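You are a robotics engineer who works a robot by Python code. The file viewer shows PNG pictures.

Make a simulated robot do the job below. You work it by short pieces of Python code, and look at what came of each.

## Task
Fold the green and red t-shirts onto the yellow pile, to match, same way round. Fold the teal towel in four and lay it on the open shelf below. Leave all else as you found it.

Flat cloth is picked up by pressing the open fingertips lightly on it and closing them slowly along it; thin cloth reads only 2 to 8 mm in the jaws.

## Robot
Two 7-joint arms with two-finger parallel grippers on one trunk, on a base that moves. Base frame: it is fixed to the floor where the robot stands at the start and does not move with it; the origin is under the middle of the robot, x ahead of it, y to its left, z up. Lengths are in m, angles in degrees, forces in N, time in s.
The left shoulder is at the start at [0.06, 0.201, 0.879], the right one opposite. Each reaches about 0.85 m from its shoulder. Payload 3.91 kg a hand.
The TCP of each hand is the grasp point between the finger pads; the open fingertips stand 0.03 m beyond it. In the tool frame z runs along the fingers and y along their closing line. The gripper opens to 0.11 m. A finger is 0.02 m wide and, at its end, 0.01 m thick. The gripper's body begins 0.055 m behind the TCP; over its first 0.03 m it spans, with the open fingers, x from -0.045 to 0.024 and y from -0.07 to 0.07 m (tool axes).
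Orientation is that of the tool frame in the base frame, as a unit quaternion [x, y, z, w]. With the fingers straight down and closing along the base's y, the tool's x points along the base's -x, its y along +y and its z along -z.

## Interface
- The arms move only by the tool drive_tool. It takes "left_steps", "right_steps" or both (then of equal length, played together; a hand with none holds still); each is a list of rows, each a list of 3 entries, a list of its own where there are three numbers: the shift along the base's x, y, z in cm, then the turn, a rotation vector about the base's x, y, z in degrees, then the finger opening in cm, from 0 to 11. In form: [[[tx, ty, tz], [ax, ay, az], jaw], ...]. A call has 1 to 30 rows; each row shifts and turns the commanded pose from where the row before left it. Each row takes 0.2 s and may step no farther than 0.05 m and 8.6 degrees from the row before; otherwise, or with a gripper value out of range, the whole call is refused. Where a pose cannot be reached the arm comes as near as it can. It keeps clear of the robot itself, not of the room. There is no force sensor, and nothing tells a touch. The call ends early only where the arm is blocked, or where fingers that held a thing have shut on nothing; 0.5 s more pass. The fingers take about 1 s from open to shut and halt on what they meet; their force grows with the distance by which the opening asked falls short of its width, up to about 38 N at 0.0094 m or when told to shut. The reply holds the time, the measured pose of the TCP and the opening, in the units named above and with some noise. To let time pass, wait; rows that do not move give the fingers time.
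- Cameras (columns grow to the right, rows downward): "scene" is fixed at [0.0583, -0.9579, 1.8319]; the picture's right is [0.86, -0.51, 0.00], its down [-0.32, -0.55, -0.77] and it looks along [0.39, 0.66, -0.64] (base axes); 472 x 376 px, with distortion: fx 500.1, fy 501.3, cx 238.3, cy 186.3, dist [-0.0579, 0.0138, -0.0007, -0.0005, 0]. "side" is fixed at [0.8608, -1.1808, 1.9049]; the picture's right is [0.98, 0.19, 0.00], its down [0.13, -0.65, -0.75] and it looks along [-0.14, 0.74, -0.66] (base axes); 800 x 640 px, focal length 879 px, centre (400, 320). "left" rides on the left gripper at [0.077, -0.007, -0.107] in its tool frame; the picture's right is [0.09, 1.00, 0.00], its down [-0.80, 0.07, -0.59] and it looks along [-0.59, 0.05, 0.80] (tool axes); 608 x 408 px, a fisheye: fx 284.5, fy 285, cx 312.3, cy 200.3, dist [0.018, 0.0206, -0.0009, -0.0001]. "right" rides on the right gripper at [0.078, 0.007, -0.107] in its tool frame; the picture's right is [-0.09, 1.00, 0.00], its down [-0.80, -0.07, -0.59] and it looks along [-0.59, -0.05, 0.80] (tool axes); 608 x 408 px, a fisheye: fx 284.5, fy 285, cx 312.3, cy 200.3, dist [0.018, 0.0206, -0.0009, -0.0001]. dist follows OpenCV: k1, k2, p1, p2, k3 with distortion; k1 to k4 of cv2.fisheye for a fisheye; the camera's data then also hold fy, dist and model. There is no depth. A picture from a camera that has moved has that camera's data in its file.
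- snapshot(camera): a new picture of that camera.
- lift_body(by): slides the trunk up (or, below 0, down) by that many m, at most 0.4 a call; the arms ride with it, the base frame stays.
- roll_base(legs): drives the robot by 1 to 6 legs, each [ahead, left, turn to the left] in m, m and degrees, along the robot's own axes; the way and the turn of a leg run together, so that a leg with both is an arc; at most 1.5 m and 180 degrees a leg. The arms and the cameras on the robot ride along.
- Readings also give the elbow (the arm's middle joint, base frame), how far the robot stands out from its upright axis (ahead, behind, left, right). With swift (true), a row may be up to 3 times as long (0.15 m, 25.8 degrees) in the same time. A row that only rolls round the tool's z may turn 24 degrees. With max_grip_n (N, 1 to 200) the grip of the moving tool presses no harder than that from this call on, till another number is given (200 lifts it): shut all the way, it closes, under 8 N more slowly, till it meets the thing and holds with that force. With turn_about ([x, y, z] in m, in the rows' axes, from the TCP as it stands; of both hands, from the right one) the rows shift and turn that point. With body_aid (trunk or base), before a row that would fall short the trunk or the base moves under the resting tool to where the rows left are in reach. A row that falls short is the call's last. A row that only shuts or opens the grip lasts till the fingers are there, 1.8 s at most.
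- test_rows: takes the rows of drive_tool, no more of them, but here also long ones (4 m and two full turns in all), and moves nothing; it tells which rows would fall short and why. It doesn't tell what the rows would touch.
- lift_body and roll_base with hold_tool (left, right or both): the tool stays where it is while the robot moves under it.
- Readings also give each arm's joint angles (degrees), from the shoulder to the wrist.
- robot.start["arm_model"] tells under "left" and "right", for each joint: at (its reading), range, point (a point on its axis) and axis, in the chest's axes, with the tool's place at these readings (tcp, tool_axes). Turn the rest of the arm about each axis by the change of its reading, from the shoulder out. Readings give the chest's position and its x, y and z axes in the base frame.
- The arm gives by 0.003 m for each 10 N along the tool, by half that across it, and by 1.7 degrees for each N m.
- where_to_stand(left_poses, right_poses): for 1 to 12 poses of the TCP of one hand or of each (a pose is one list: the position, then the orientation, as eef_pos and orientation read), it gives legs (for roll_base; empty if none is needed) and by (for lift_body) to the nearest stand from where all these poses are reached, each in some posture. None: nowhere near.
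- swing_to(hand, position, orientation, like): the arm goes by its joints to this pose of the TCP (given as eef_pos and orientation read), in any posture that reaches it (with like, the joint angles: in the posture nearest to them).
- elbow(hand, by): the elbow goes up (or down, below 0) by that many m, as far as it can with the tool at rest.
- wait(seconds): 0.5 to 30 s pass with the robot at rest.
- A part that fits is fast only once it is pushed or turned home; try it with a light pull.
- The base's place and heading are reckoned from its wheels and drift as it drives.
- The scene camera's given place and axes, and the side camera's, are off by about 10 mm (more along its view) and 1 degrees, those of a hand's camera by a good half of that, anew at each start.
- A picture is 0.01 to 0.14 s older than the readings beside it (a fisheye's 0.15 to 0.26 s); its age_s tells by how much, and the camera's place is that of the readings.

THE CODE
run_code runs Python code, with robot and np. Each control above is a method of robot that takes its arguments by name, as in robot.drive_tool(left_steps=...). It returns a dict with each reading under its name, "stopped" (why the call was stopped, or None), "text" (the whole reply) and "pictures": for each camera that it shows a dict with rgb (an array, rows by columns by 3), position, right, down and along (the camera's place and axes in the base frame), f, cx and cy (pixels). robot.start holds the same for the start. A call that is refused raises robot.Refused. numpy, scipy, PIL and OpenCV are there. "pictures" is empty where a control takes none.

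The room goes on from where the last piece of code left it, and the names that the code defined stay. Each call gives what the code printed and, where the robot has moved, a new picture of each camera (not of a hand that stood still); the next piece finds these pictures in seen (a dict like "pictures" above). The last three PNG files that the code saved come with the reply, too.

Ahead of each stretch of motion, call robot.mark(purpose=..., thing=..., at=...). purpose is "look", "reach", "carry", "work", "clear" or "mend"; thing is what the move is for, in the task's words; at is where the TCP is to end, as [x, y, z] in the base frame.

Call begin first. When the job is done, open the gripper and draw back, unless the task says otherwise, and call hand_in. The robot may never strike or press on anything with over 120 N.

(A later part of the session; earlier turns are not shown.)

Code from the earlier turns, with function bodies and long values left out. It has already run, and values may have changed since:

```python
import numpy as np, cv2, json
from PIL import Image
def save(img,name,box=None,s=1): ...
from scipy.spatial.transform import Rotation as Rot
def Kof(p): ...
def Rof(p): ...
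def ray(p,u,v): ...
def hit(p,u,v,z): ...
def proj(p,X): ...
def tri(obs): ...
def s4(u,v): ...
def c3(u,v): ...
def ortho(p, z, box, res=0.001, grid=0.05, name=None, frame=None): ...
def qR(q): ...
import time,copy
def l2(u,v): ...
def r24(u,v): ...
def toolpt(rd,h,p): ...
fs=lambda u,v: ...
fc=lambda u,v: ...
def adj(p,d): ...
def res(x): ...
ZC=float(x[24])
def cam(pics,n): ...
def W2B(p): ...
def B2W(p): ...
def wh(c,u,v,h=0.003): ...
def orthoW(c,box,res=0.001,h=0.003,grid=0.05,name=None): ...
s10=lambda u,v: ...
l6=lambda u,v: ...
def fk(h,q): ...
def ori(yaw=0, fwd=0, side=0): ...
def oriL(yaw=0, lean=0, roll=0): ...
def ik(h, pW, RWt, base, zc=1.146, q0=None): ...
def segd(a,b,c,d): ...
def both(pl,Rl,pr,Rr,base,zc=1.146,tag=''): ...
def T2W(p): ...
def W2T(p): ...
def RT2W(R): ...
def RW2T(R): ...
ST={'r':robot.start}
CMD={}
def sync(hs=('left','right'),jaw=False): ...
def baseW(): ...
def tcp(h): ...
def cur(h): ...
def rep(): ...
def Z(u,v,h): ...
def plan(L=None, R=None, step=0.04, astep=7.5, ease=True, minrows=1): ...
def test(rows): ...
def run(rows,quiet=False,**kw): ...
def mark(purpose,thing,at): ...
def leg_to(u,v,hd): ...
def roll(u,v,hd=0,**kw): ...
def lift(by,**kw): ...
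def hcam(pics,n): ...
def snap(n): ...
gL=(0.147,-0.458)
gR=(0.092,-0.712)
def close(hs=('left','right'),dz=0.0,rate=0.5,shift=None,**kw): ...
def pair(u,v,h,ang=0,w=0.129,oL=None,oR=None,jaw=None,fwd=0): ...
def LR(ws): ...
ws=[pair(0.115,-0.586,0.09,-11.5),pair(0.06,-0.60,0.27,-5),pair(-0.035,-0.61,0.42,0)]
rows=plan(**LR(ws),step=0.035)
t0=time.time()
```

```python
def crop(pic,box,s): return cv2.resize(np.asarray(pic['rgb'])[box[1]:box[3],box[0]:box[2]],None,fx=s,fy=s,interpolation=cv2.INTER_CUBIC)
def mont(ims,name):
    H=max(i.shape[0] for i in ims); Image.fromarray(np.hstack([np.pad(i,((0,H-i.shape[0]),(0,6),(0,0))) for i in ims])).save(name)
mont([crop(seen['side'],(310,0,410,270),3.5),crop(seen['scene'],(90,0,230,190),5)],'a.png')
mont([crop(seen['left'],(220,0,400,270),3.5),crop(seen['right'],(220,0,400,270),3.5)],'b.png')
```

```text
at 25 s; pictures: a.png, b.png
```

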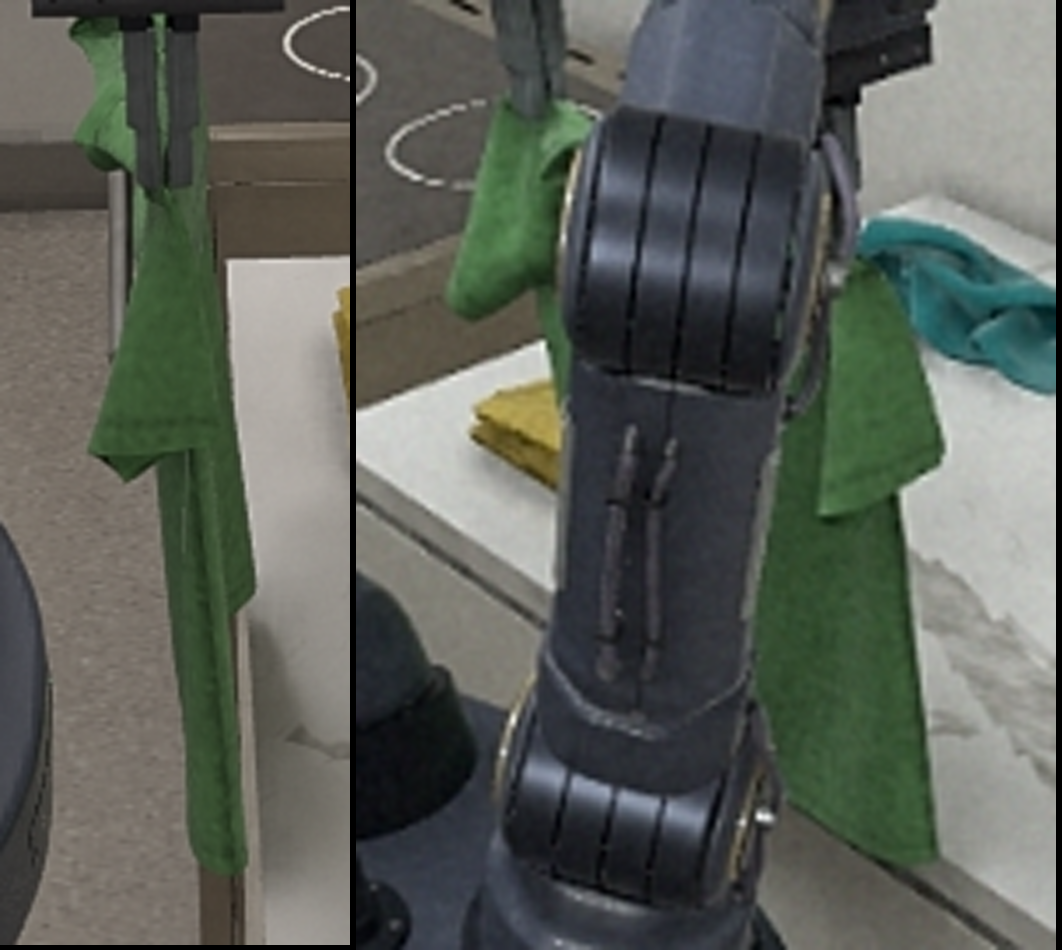

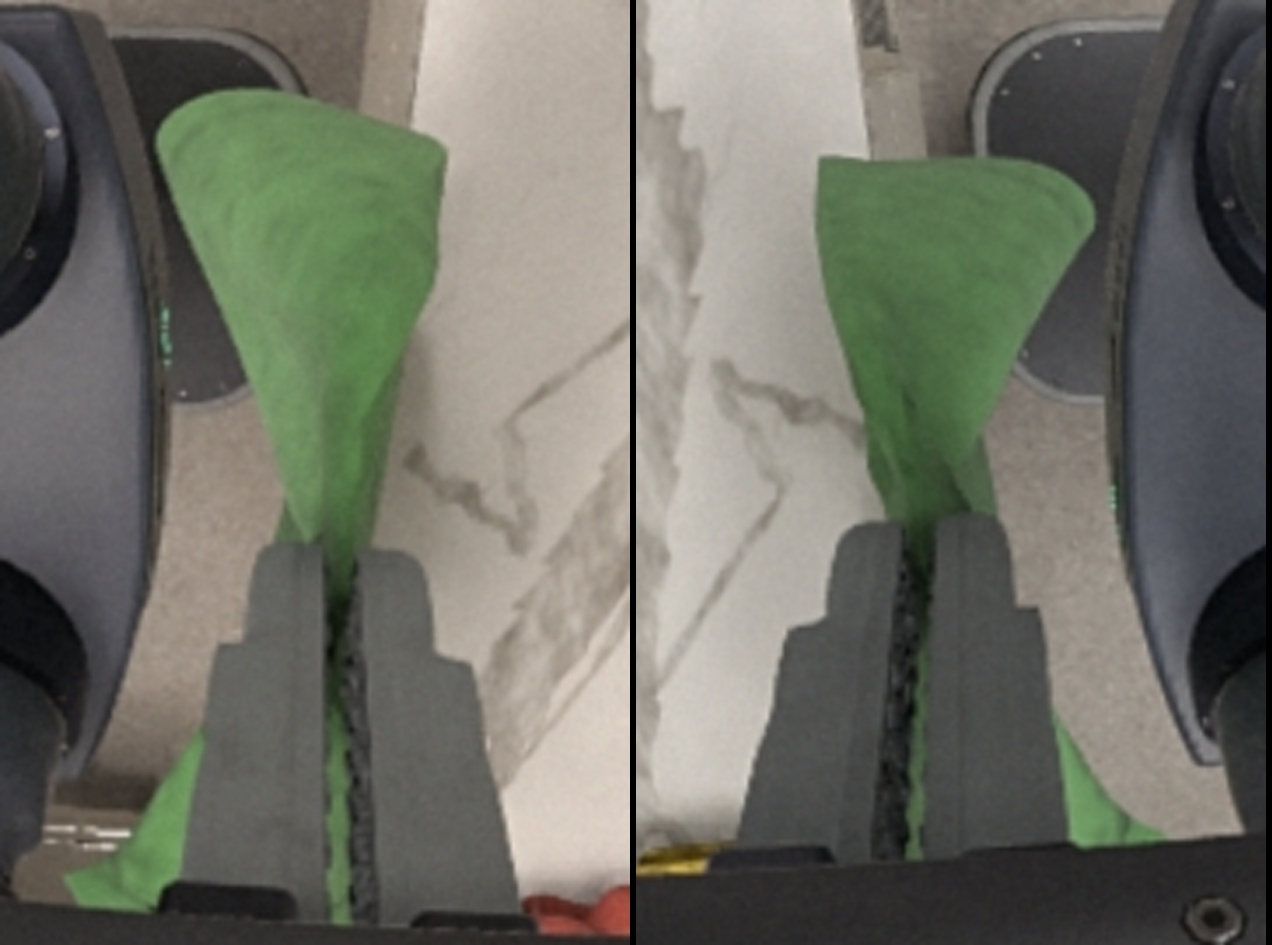

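```python
ws=[pair(-0.03,-0.61,0.30),pair(0.03,-0.61,0.22),pair(0.19,-0.61,0.17),pair(0.32,-0.61,0.095),pair(0.385,-0.61,0.042)]
rows=plan(**LR(ws),step=[0.04,0.04,0.035,0.03,0.022])
test(rows)
mark('work','green t-shirt',ws[-1][0][0])
t0=time.time();run(rows);print(time.time()-t0)
```

```text
21 rows: every row is in reach
t 31.4 stopped None base [-0.297 -0.614 -0.2  ] chest z 1.1182 out [0.74, 0.29, 0.29, 0.29]
  left W [0.3846, -0.481, 0.0435] err mm [-0.4 -0.   1.5] deg 0.2 jaw 3.5 mm q [ -4.  73.  13.  34. -33.  79. -74.] elb [ 0.088 -0.397  1.22 ]
  right W [0.3839, -0.738, 0.0438] err mm [-1.1  1.   1.8] deg 0.2 jaw 3.7 mm q [-10.  73.  -5.  33. -16.  77. -78.] elb [ 0.082 -0.8    1.23 ]
72.36439824104309
at 32 s; pictures: scene, right, left, side
```

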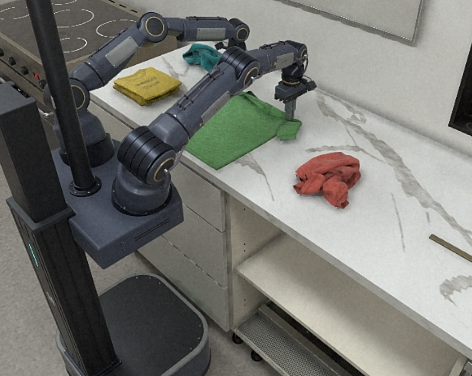

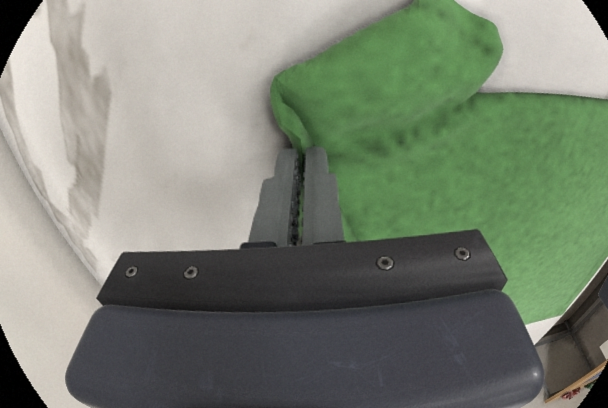

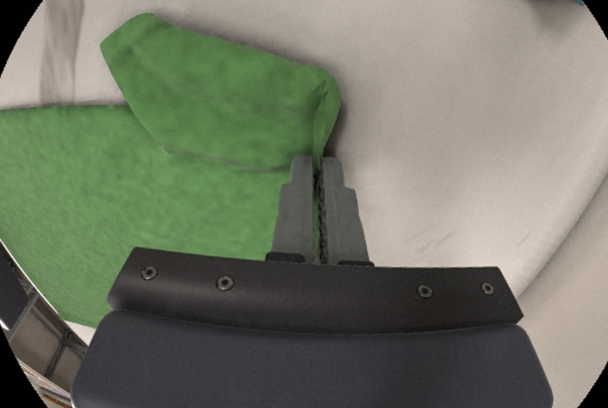

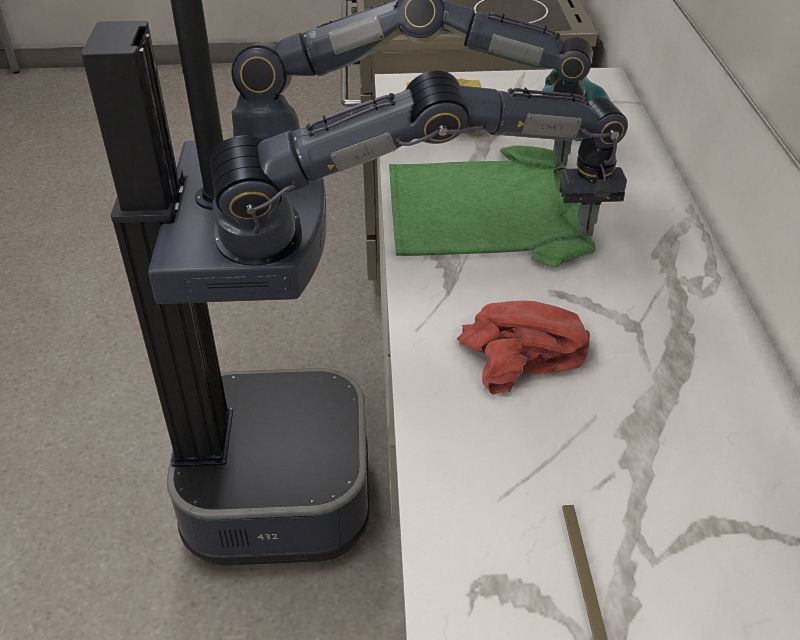

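```python
mont([crop(seen['side'],(470,120,650,290),5)],'a.png')
ws=[pair(0.388,-0.61,0.040,jaw=2.2),pair(0.397,-0.61,0.048,jaw=3.8),pair(0.385,-0.61,0.10,jaw=3.8),pair(0.33,-0.61,0.15,jaw=3.8)]
rows=plan(**LR(ws),step=[0.002,0.005,0.03,0.04],ease=False)
test(rows)
mark('clear','green t-shirt',ws[-1][0][0])
run(rows)
```

```text
8 rows: every row is in reach
t 34.0 stopped None base [-0.297 -0.614 -0.2  ] chest z 1.1182 out [0.68, 0.29, 0.32, 0.29]
  left W [0.3295, -0.4811, 0.1516] err mm [-0.5 -0.1  1.6] deg 0.2 jaw 38.9 mm q [ -6.  54.  13.  52. -31.  81. -69.] elb [ 0.039 -0.371  1.314]
  right W [0.3286, -0.7389, 0.1516] err mm [-1.4  0.1  1.6] deg 0.3 jaw 39.0 mm q [-14.  54.  -5.  52. -16.  78. -75.] elb [ 0.029 -0.819  1.328]
at 34 s; pictures: scene, right, left, side, a.png
```

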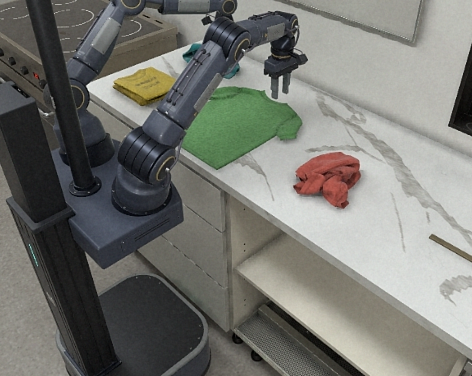

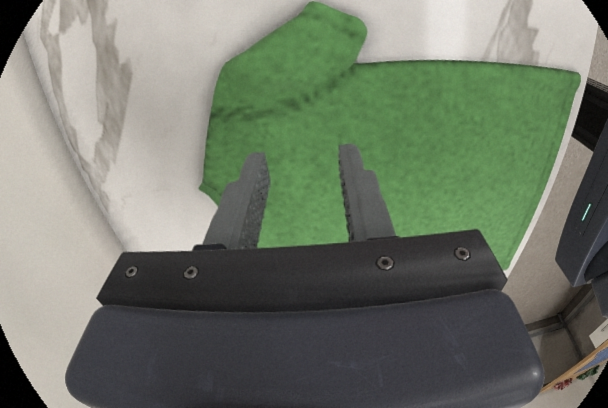

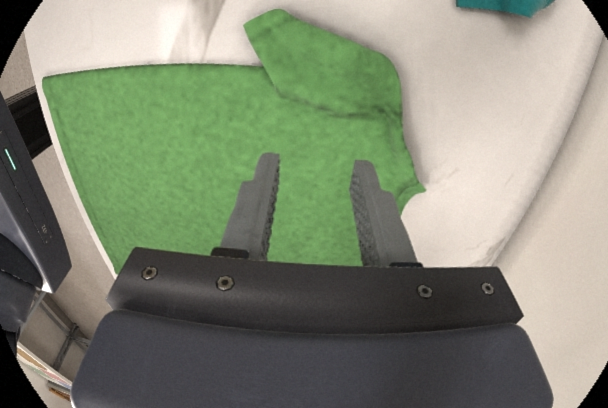

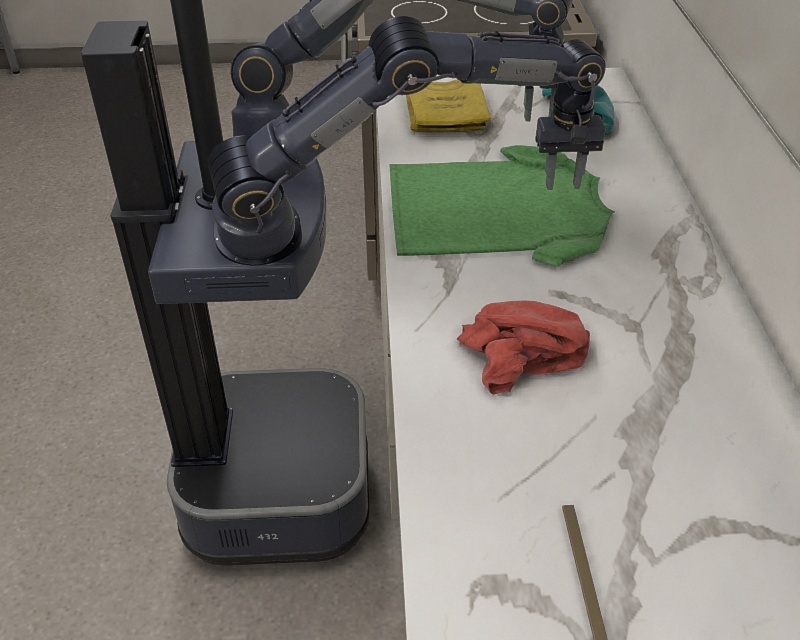

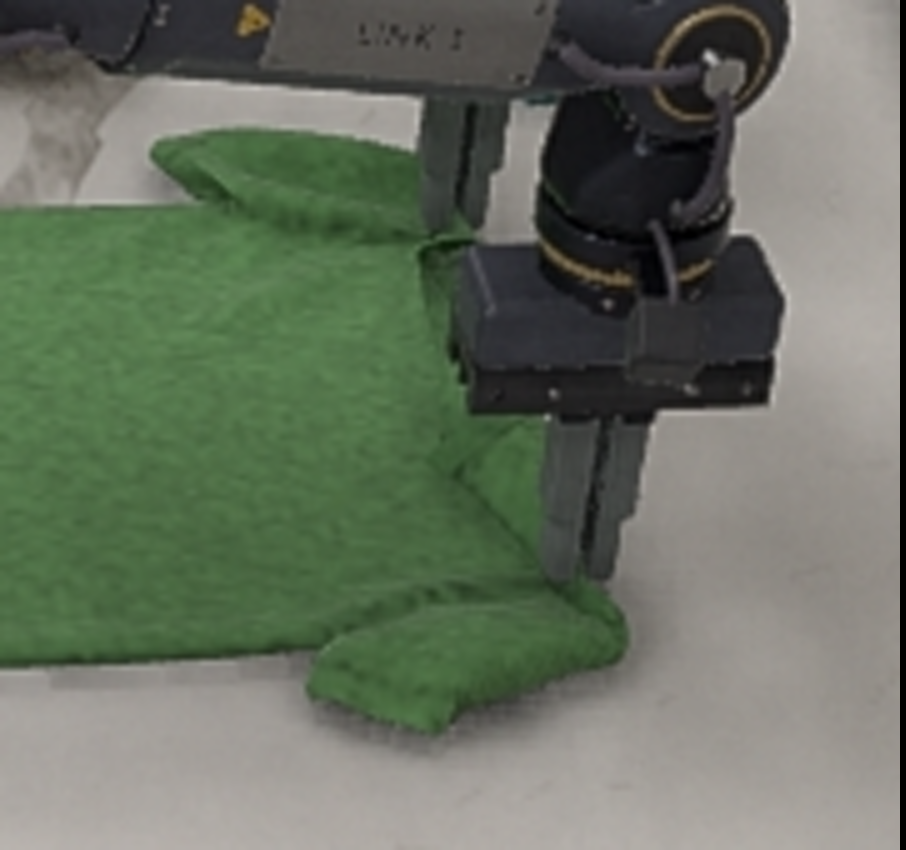

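```python
L1=hcam(seen,'left');R1=hcam(seen,'right');S1=hcam(seen,'side')
box=(-0.03,0.52,-0.9,-0.32)
mont([orthoW(L1,(-0.03,0.52,-0.65,-0.32),0.0007),orthoW(R1,(-0.03,0.52,-0.9,-0.57),0.0007)],'a.png')
orthoW(S1,box,0.0007,name='b.png')
mont([crop(seen['side'],(470,120,650,290),5)],'c.png')
```

```text
at 34 s; pictures: a.png, b.png, c.png
```

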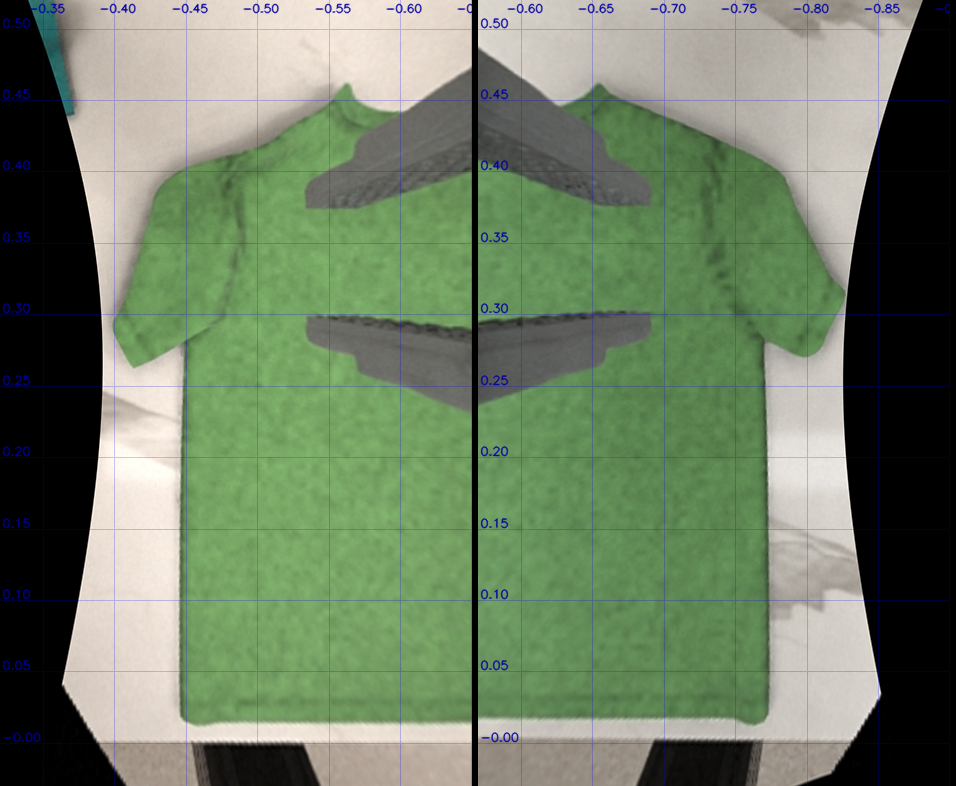

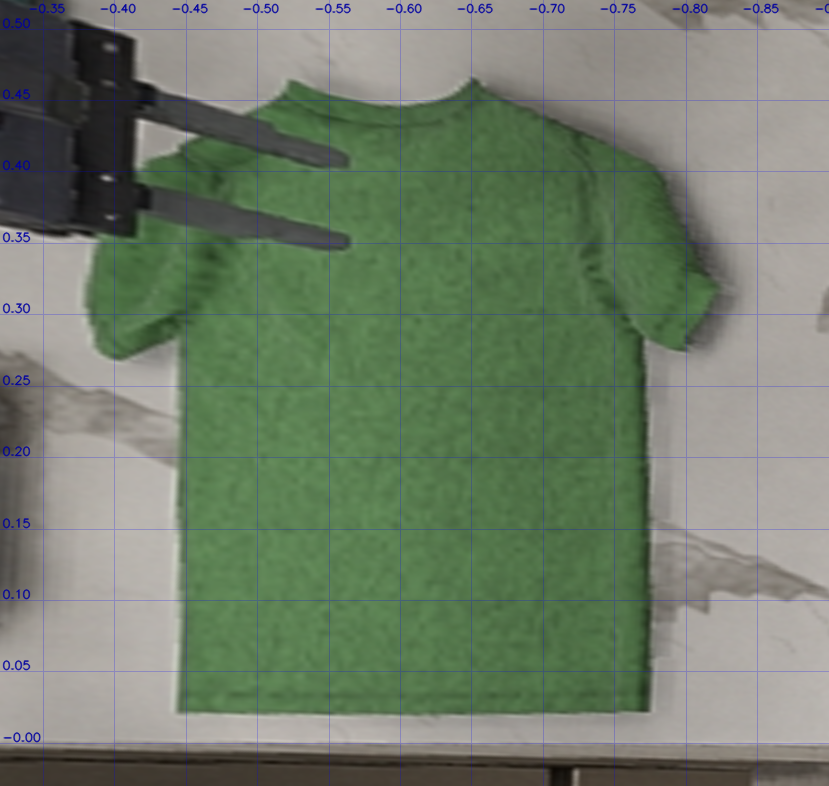

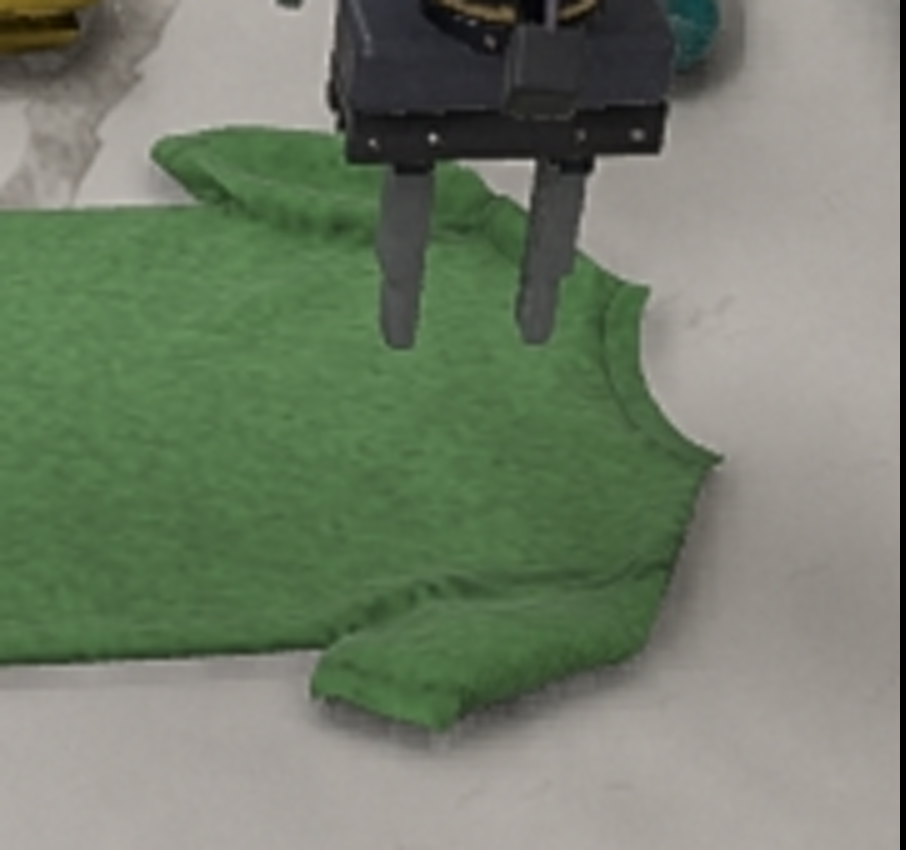

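```python
def tip(u,v,h,R,jaw=None): return (Z(u,v,h)-0.03*R[:,2],R,jaw)
def tipnow(h): return tcp(h)+0.03*RT2W(qR(ST['r'][h+'_orientation']))[:,2]-[0,0,ZC]
oH=ori(0); oS=ori(0,25)
b=baseW()
both(*tip(0.04,-0.466,0.003,oH)[:2],*tip(0.345,-0.428,0.005,oS)[:2],b,1.118,'grasp')
both(*tip(0.04,-0.565,0.012,ori(0,0,15))[:2],*tip(0.345,-0.60,0.015,ori(0,20,15))[:2],b,1.118,'end')
rows=plan(L=[tip(0.12,-0.45,0.09,ori(-25),3.0),tip(0.042,-0.466,0.04,oH,3.0),tip(0.042,-0.466,0.015,oH,3.0)],
          R=[tip(0.33,-0.54,0.10,ori(25,18),4.5),tip(0.345,-0.428,0.065,oS,4.5),tip(0.345,-0.428,0.04,oS,4.5)],astep=8.3)
test(rows)
```

```text
grasp L 0.000 0.0 [-29.  30. -20. 128. -21.  29.  31.] R 0.000 0.0 [-42.  86. -18.  34. -16.  54.  46.] gap 0.103
end L 0.000 0.0 [-51.  45. -17. 115. -22.  45.  55.] R 0.000 0.0 [-22.  60.  -9.  71.  -5.  31.  19.] gap 0.161
13 rows: every row is in reach
at 34 s; pictures: scene, side
```

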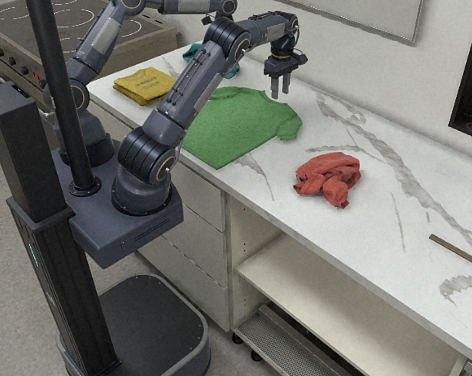

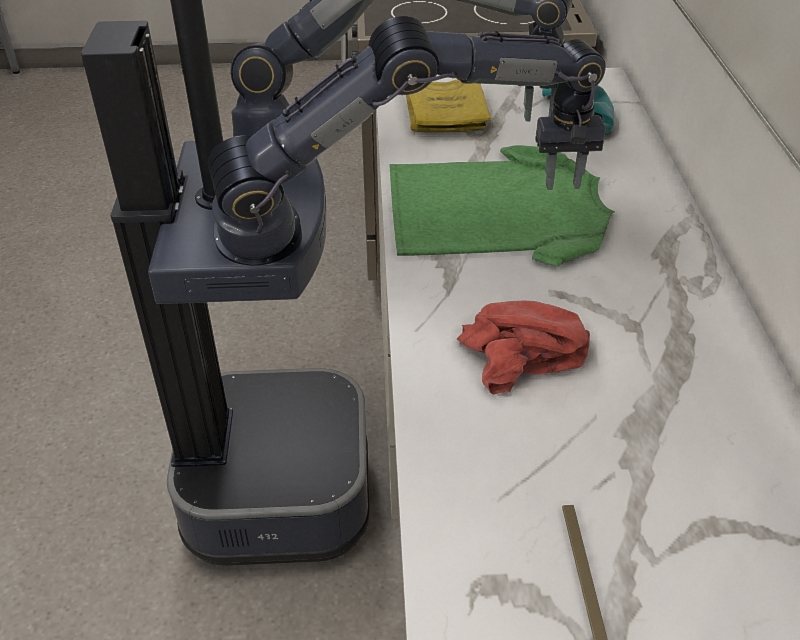

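```python
oH=ori(0,12)
both(*tip(0.042,-0.466,0.003,oH)[:2],*tip(0.345,-0.428,0.005,oS)[:2],b,1.118,'grasp')
rows=plan(L=[tip(0.12,-0.45,0.09,ori(-25,8),3.0),tip(0.042,-0.466,0.04,oH,3.0),tip(0.042,-0.466,0.014,oH,3.0)],
          R=[tip(0.33,-0.56,0.10,ori(25,18),4.5),tip(0.345,-0.432,0.065,oS,4.5),tip(0.345,-0.428,0.04,oS,4.5)],astep=8.3)
test(rows)
mark('reach','green t-shirt',Z(0.042,-0.466,0.033))
run(rows)
```

```text
grasp L 0.000 0.0 [-44.  31. -34. 137. -29.  11.  41.] R 0.000 0.0 [-42.  86. -18.  34. -16.  54.  46.] gap 0.135
14 rows: every row is in reach
t 37.8 stopped None base [-0.297 -0.614 -0.2  ] chest z 1.119 out [0.65, 0.29, 0.31, 0.3]
  left W [0.0354, -0.4664, 0.0456] err mm [-0.4 -0.4  2.2] deg 0.2 jaw 31.8 mm q [-28.  24. -14. 138. -55.  21.  66.] elb [-0.115 -0.366  1.432]
  right W [0.3311, -0.4279, 0.0693] err mm [-1.2  0.1  2.1] deg 0.3 jaw 45.0 mm q [-47.  83. -28.  37.  -4.  55.  42.] elb [-0.006 -0.6    1.244]
at 38 s; pictures: scene, right, left, side
```

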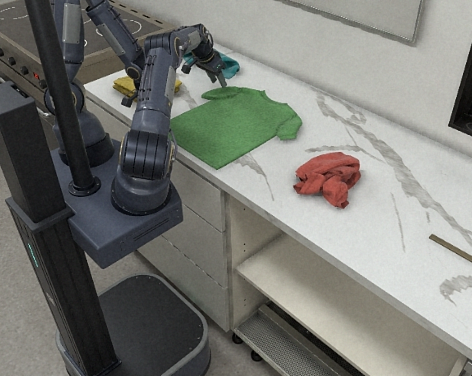

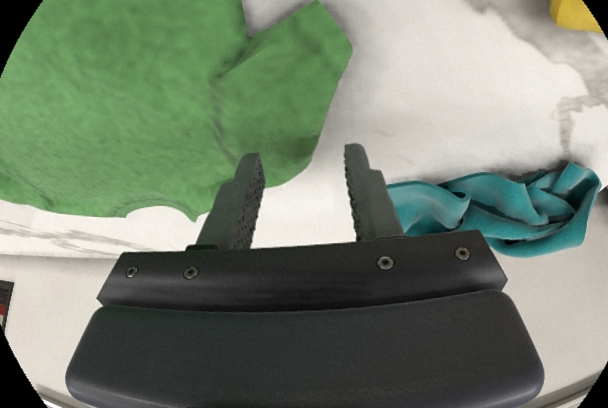

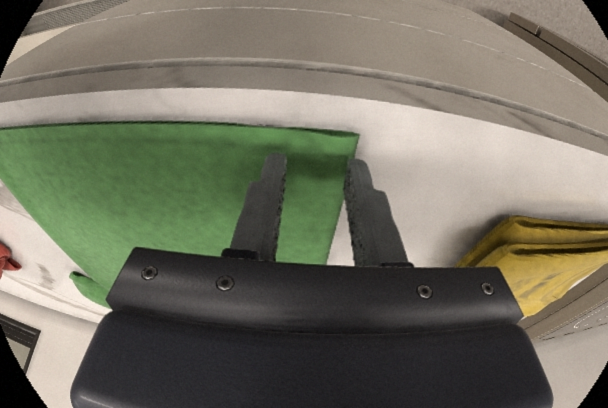

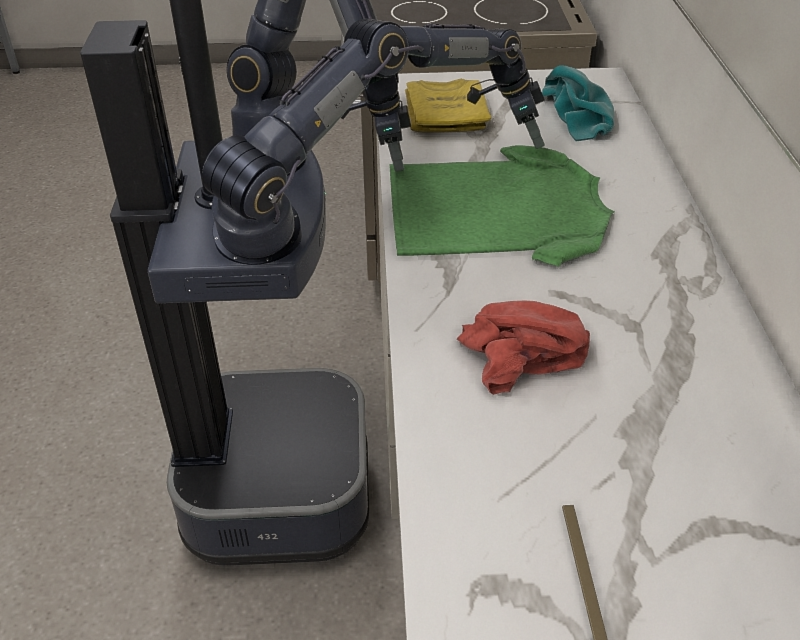

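```python
def rebias(hs=('left','right')):
    for h in hs: CMD[h][0]=np.array(ST['r'][h+'_eef_pos'])
rebias()
def foot(im,box,res,u,v,R,jaw,col=(255,0,0)):
    for s in(-1,1):
        q=[np.array([u,v,0])+R@np.array([a,s*(jaw/200+c),0]) for a,c in((-.01,0),(.01,0),(.01,.01),(-.01,.01))]
        cv2.polylines(im,[np.array([[(box[3]-p[1])/res,(box[1]-p[0])/res] for p in q]).round().astype(np.int32)],True,col,1)
    return im
def around(c,u,v,r=0.1,res=0.0003,h=0.003,R=None,jaw=None,grid=0.02):
    box=(u-r,u+r,v-r,v+r); im=orthoW(c,box,res,h,grid)
    return foot(im,box,res,u,v,R,jaw) if R is not None else im
L1=hcam(seen,'left');R1=hcam(seen,'right');S1=hcam(seen,'side')
mont([around(L1,0.042,-0.466,R=oH,jaw=3.0),around(R1,0.345,-0.428,R=oS,jaw=4.5,h=0.015)],'a.png')
```

```text
at 38 s; pictures: a.png
```

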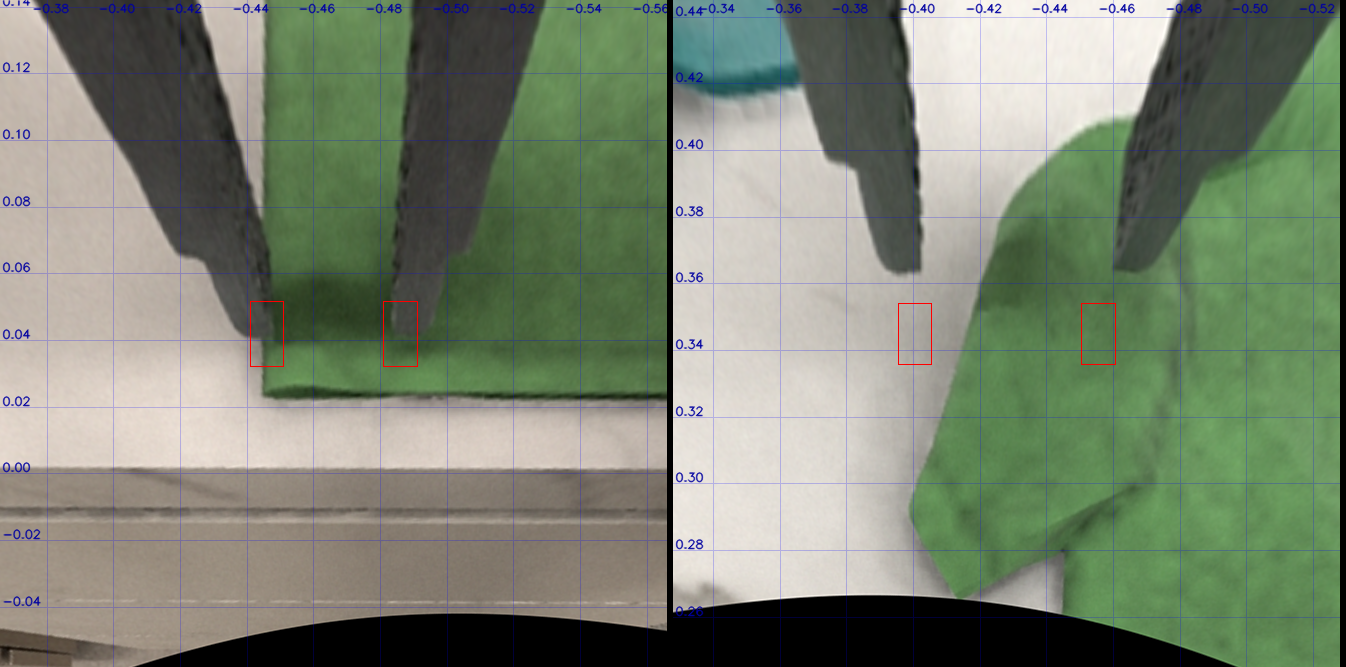

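```python
rows=plan(L=[tip(0.042,-0.467,0.009,oH),tip(0.042,-0.467,0.0025,oH)],R=[tip(0.345,-0.425,0.012,oS),tip(0.345,-0.425,0.004,oS)],step=[0.015,0.005])
run(rows)
close(shift={'left':[0,-0.012,0],'right':[0,-0.012,0]},rate=0.5)
print(tipnow('left'),tipnow('right'))
```

```text
t 39.5 stopped None base [-0.297 -0.614 -0.2  ] chest z 1.1191 out [0.65, 0.29, 0.3, 0.3]
  left W [0.036, -0.4681, 0.0346] err mm [ 0.2 -1.1  2.7] deg 0.4 jaw 29.6 mm q [-29.  27. -16. 138. -58.  17.  69.] elb [-0.101 -0.379  1.428]
  right W [0.3326, -0.4252, 0.0353] err mm [ 0.3 -0.2  4.1] deg 0.7 jaw 45.0 mm q [-46.  86. -28.  36.  -4.  53.  43.] elb [-0.002 -0.594  1.223]
t 41.7 stopped None base [-0.297 -0.614 -0.2  ] chest z 1.119 out [0.65, 0.29, 0.3, 0.3]
  left W [0.0363, -0.4785, 0.0347] err mm [0.5 0.5 2.8] deg 0.4 jaw 4.5 mm q [-32.  28. -16. 137. -58.  18.  71.] elb [-0.1   -0.387  1.428]
  right W [0.3325, -0.4351, 0.0355] err mm [0.2 1.9 4.3] deg 0.4 jaw 3.4 mm q [-46.  84. -28.  40.  -4.  50.  42.] elb [-0.002 -0.6    1.234]
[ 0.043 -0.479  0.005] [ 0.345 -0.435  0.008]
at 42 s; pictures: scene, right, left, side
```

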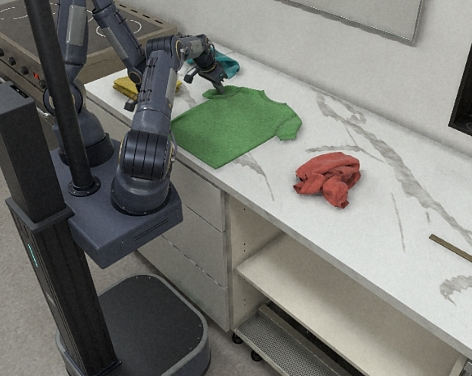

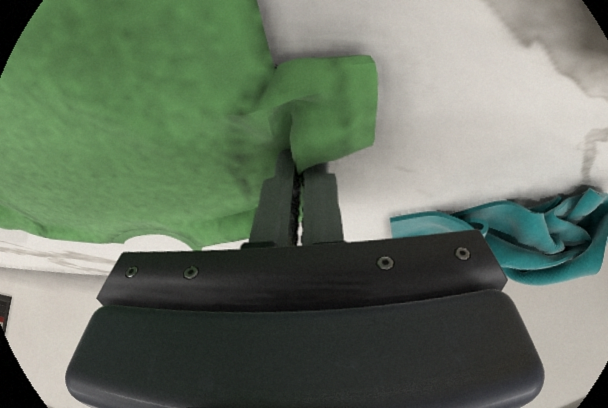

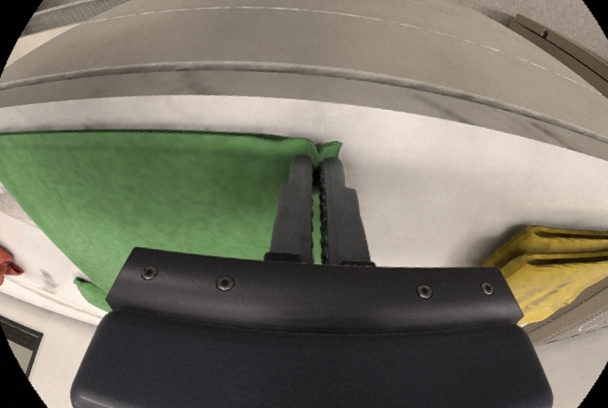

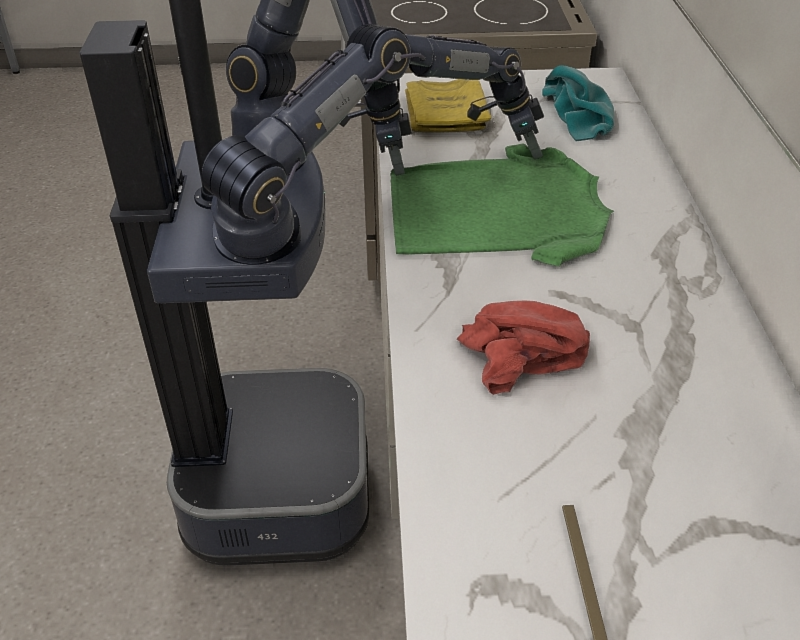

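```python
rows=plan(L=[tip(0.042,-0.487,0.025,ori(0,11,2)),tip(0.042,-0.522,0.040,ori(0,8,8)),tip(0.042,-0.552,0.030,ori(0,6,13)),tip(0.042,-0.567,0.013,ori(0,5,15))],
          R=[tip(0.345,-0.452,0.045,ori(0,25,2)),tip(0.345,-0.52,0.072,ori(0,22,8)),tip(0.345,-0.585,0.05,ori(0,18,13)),tip(0.345,-0.612,0.018,ori(0,15,15))],step=0.024)
test(rows)
mark('work','green t-shirt',Z(0.042,-0.57,0.04))
run(rows)
def look(box,res=0.0007,h=0.005,name='a.png',cams=('side',),grid=0.05):
    mont([orthoW(snap(n),box,res,h,grid) for n in cams],name)
look((-0.03,0.52,-0.9,-0.35),cams=('side','scene'))
```

```text
11 rows: every row is in reach
t 44.9 stopped None base [-0.297 -0.614 -0.2  ] chest z 1.119 out [0.66, 0.29, 0.3, 0.29]
  left W [0.039, -0.5747, 0.0422] err mm [-0.4  0.1  0.3] deg 0.4 jaw 3.0 mm q [-43.  42.  -4. 118. -39.  46.  73.] elb [-0.068 -0.473  1.407]
  right W [0.3368, -0.62, 0.0454] err mm [-0.5 -0.3 -0.6] deg 0.2 jaw 3.4 mm q [-22.  60. -12.  68.   3.  38.  12.] elb [ 0.036 -0.769  1.314]
at 46 s; pictures: scene, right, left, side, a.png
```

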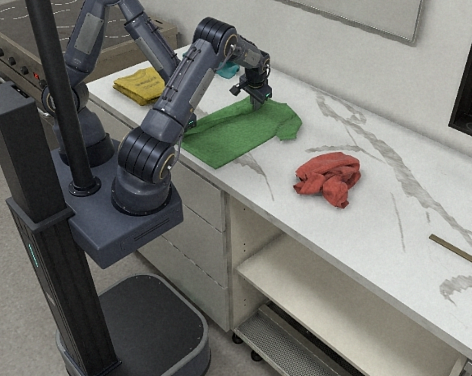

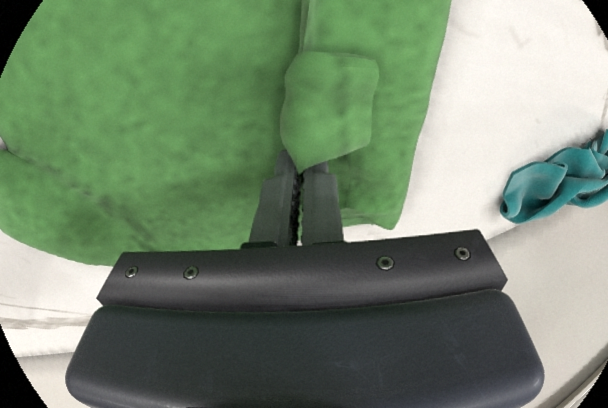

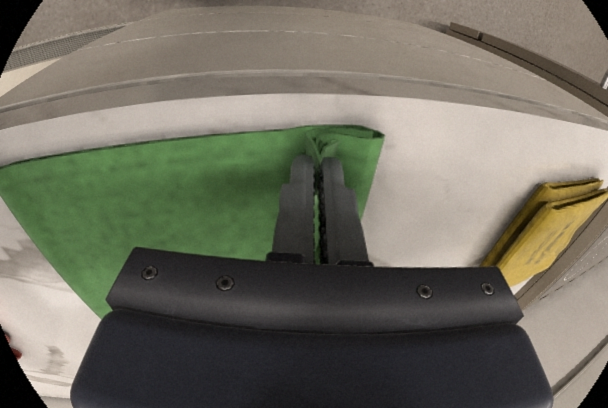

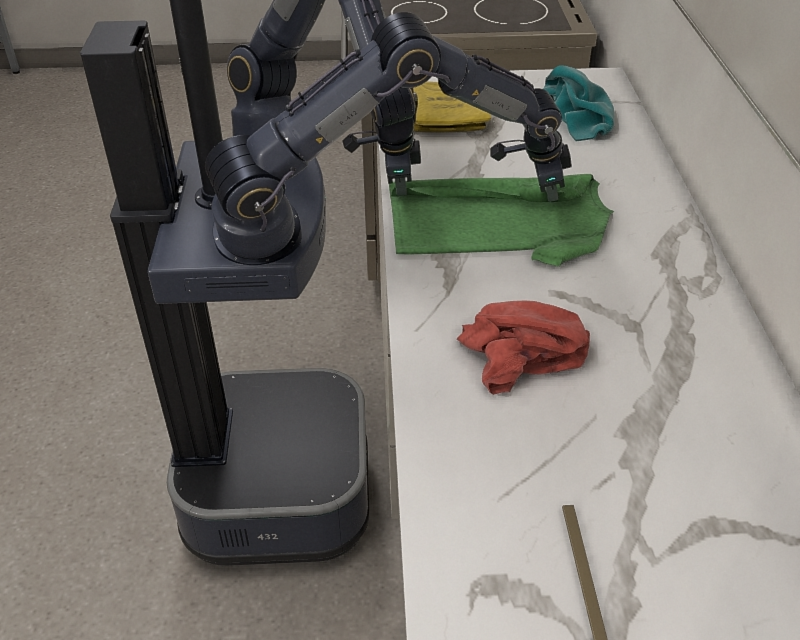

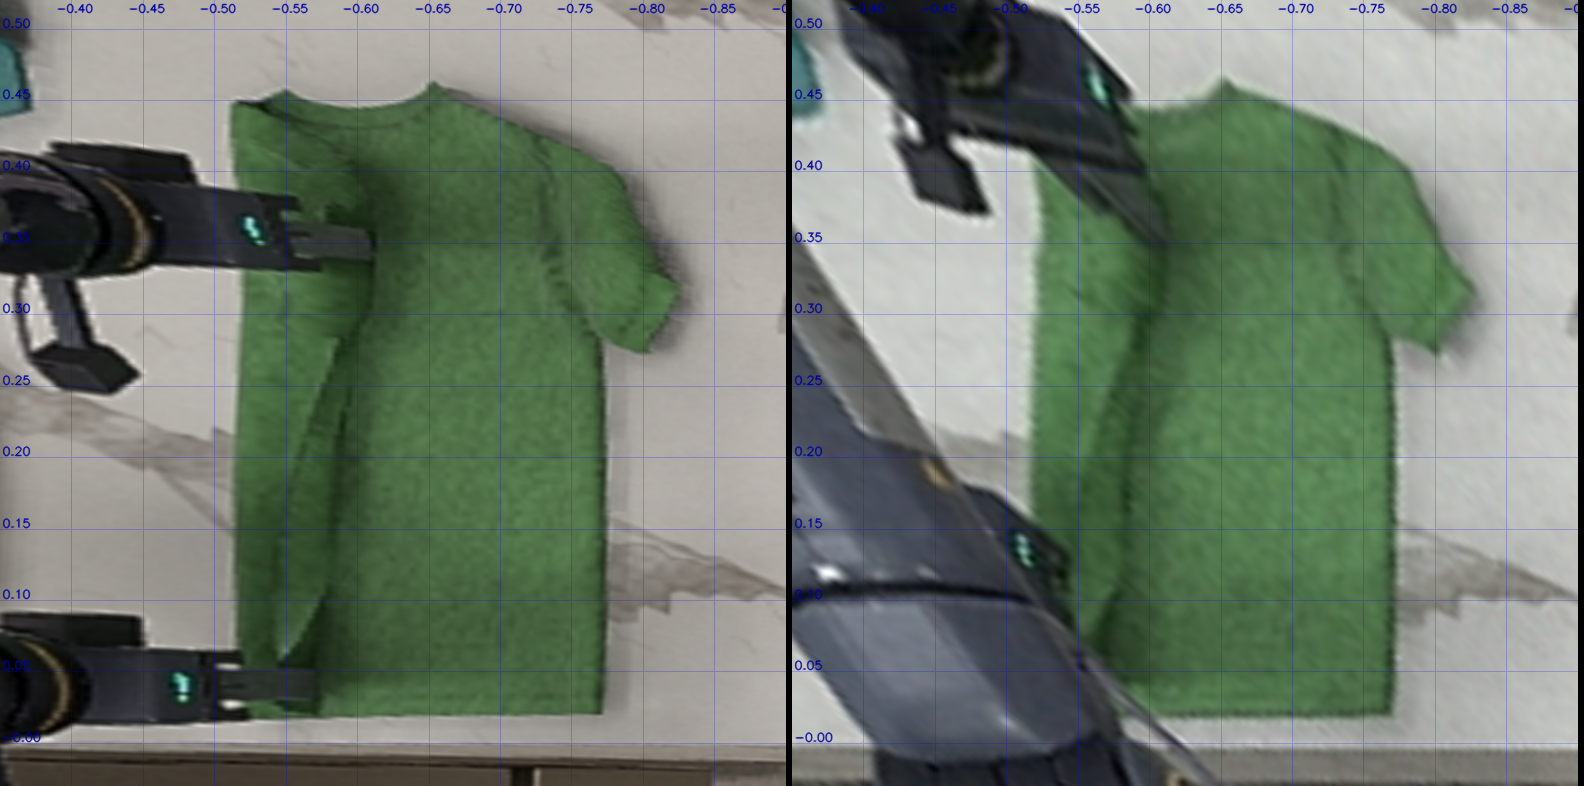

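```python
oH=ori(0,12); oS=ori(0,25)
rows=plan(L=[tip(0.042,-0.575,0.014,ori(0,5,15),2.0),tip(0.042,-0.590,0.018,ori(0,5,14),3.6),tip(0.05,-0.605,0.045,ori(0,6,10),3.6),tip(0.10,-0.60,0.10,ori(0,10,4),4.0)],
          R=[tip(0.345,-0.622,0.019,ori(0,15,15),2.2),tip(0.345,-0.640,0.024,ori(0,15,14),4.2),tip(0.345,-0.66,0.055,ori(0,15,10),4.2),tip(0.28,-0.75,0.10,ori(0,14,4),3.6)],step=[0.007,0.012,0.025,0.04],ease=False)
test(rows)
mark('clear','green t-shirt',Z(0.1,-0.6,0.13))
run(rows)
look((-0.03,0.52,-0.9,-0.35),cams=('side','scene'))
```

```text
8 rows: every row is in reach
t 48.8 stopped None base [-0.297 -0.614 -0.2  ] chest z 1.1192 out [0.6, 0.29, 0.3, 0.3]
  left W [0.0946, -0.6023, 0.1294] err mm [-0.2 -0.2 -0.1] deg 0.2 jaw 39.7 mm q [-38.  32.   1. 109. -33.  51.  61.] elb [-0.094 -0.417  1.427]
  right W [0.2727, -0.7525, 0.1288] err mm [-0.  -0.4 -0.3] deg 0.3 jaw 36.2 mm q [-26.  39. -23.  86.  -4.  45.   9.] elb [-0.043 -0.818  1.397]
at 49 s; pictures: scene, right, left, side, a.png
```

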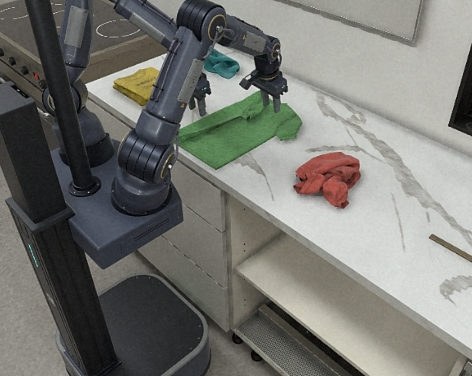

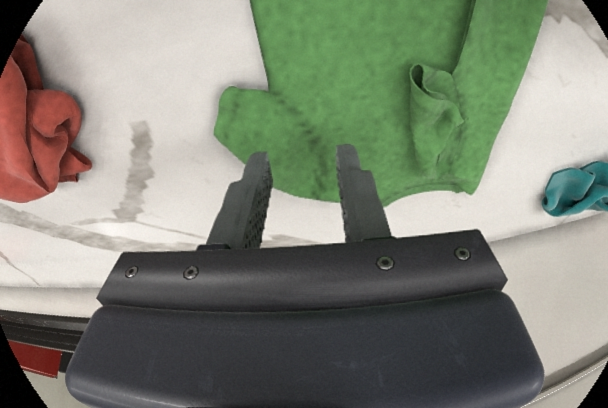

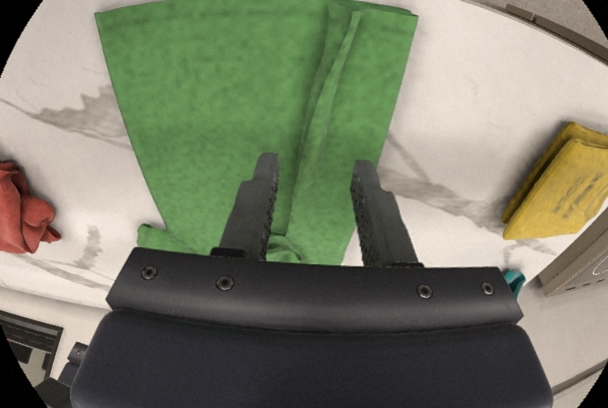

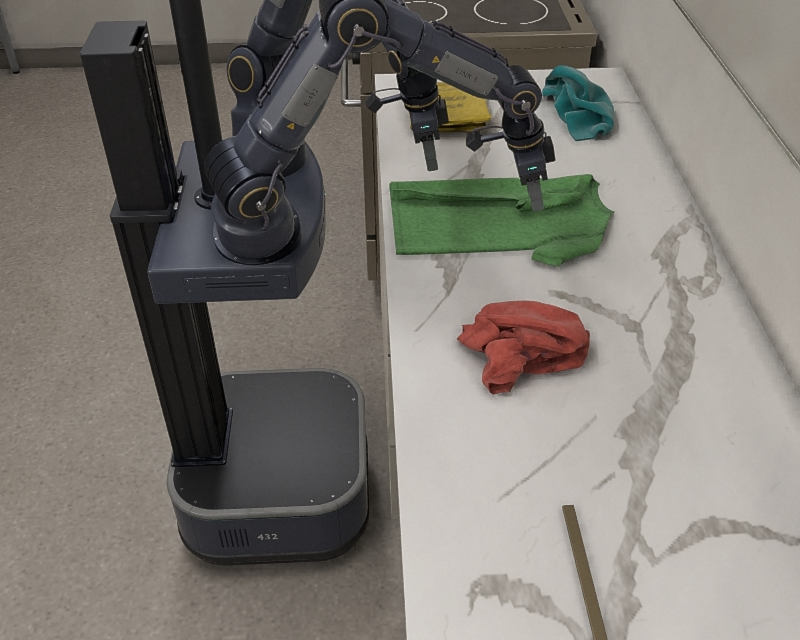

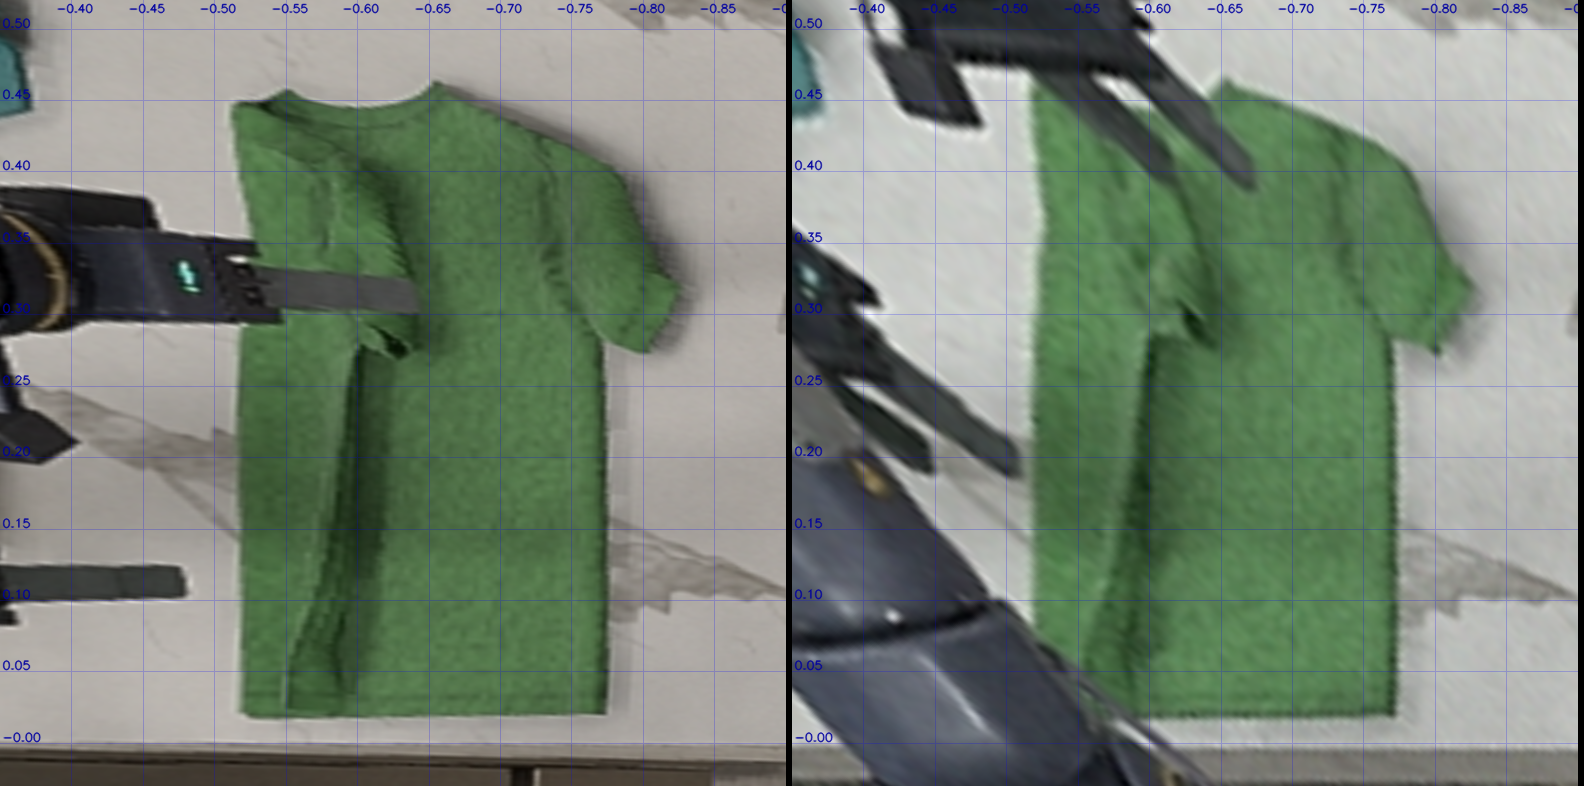

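```python
mont([crop(seen['right'],(370,20,540,220),5)],'a.png')
mont([crop(seen['left'],(240,0,430,270),4),crop(seen['side'],(490,160,630,280),5)],'b.png')
R1=hcam(seen,'right');L1=hcam(seen,'left')
mont([orthoW(R1,(0.2,0.5,-0.86,-0.48),0.0004,0.008,0.02)],'c.png')
```

```text
at 49 s; pictures: a.png, b.png, c.png
```

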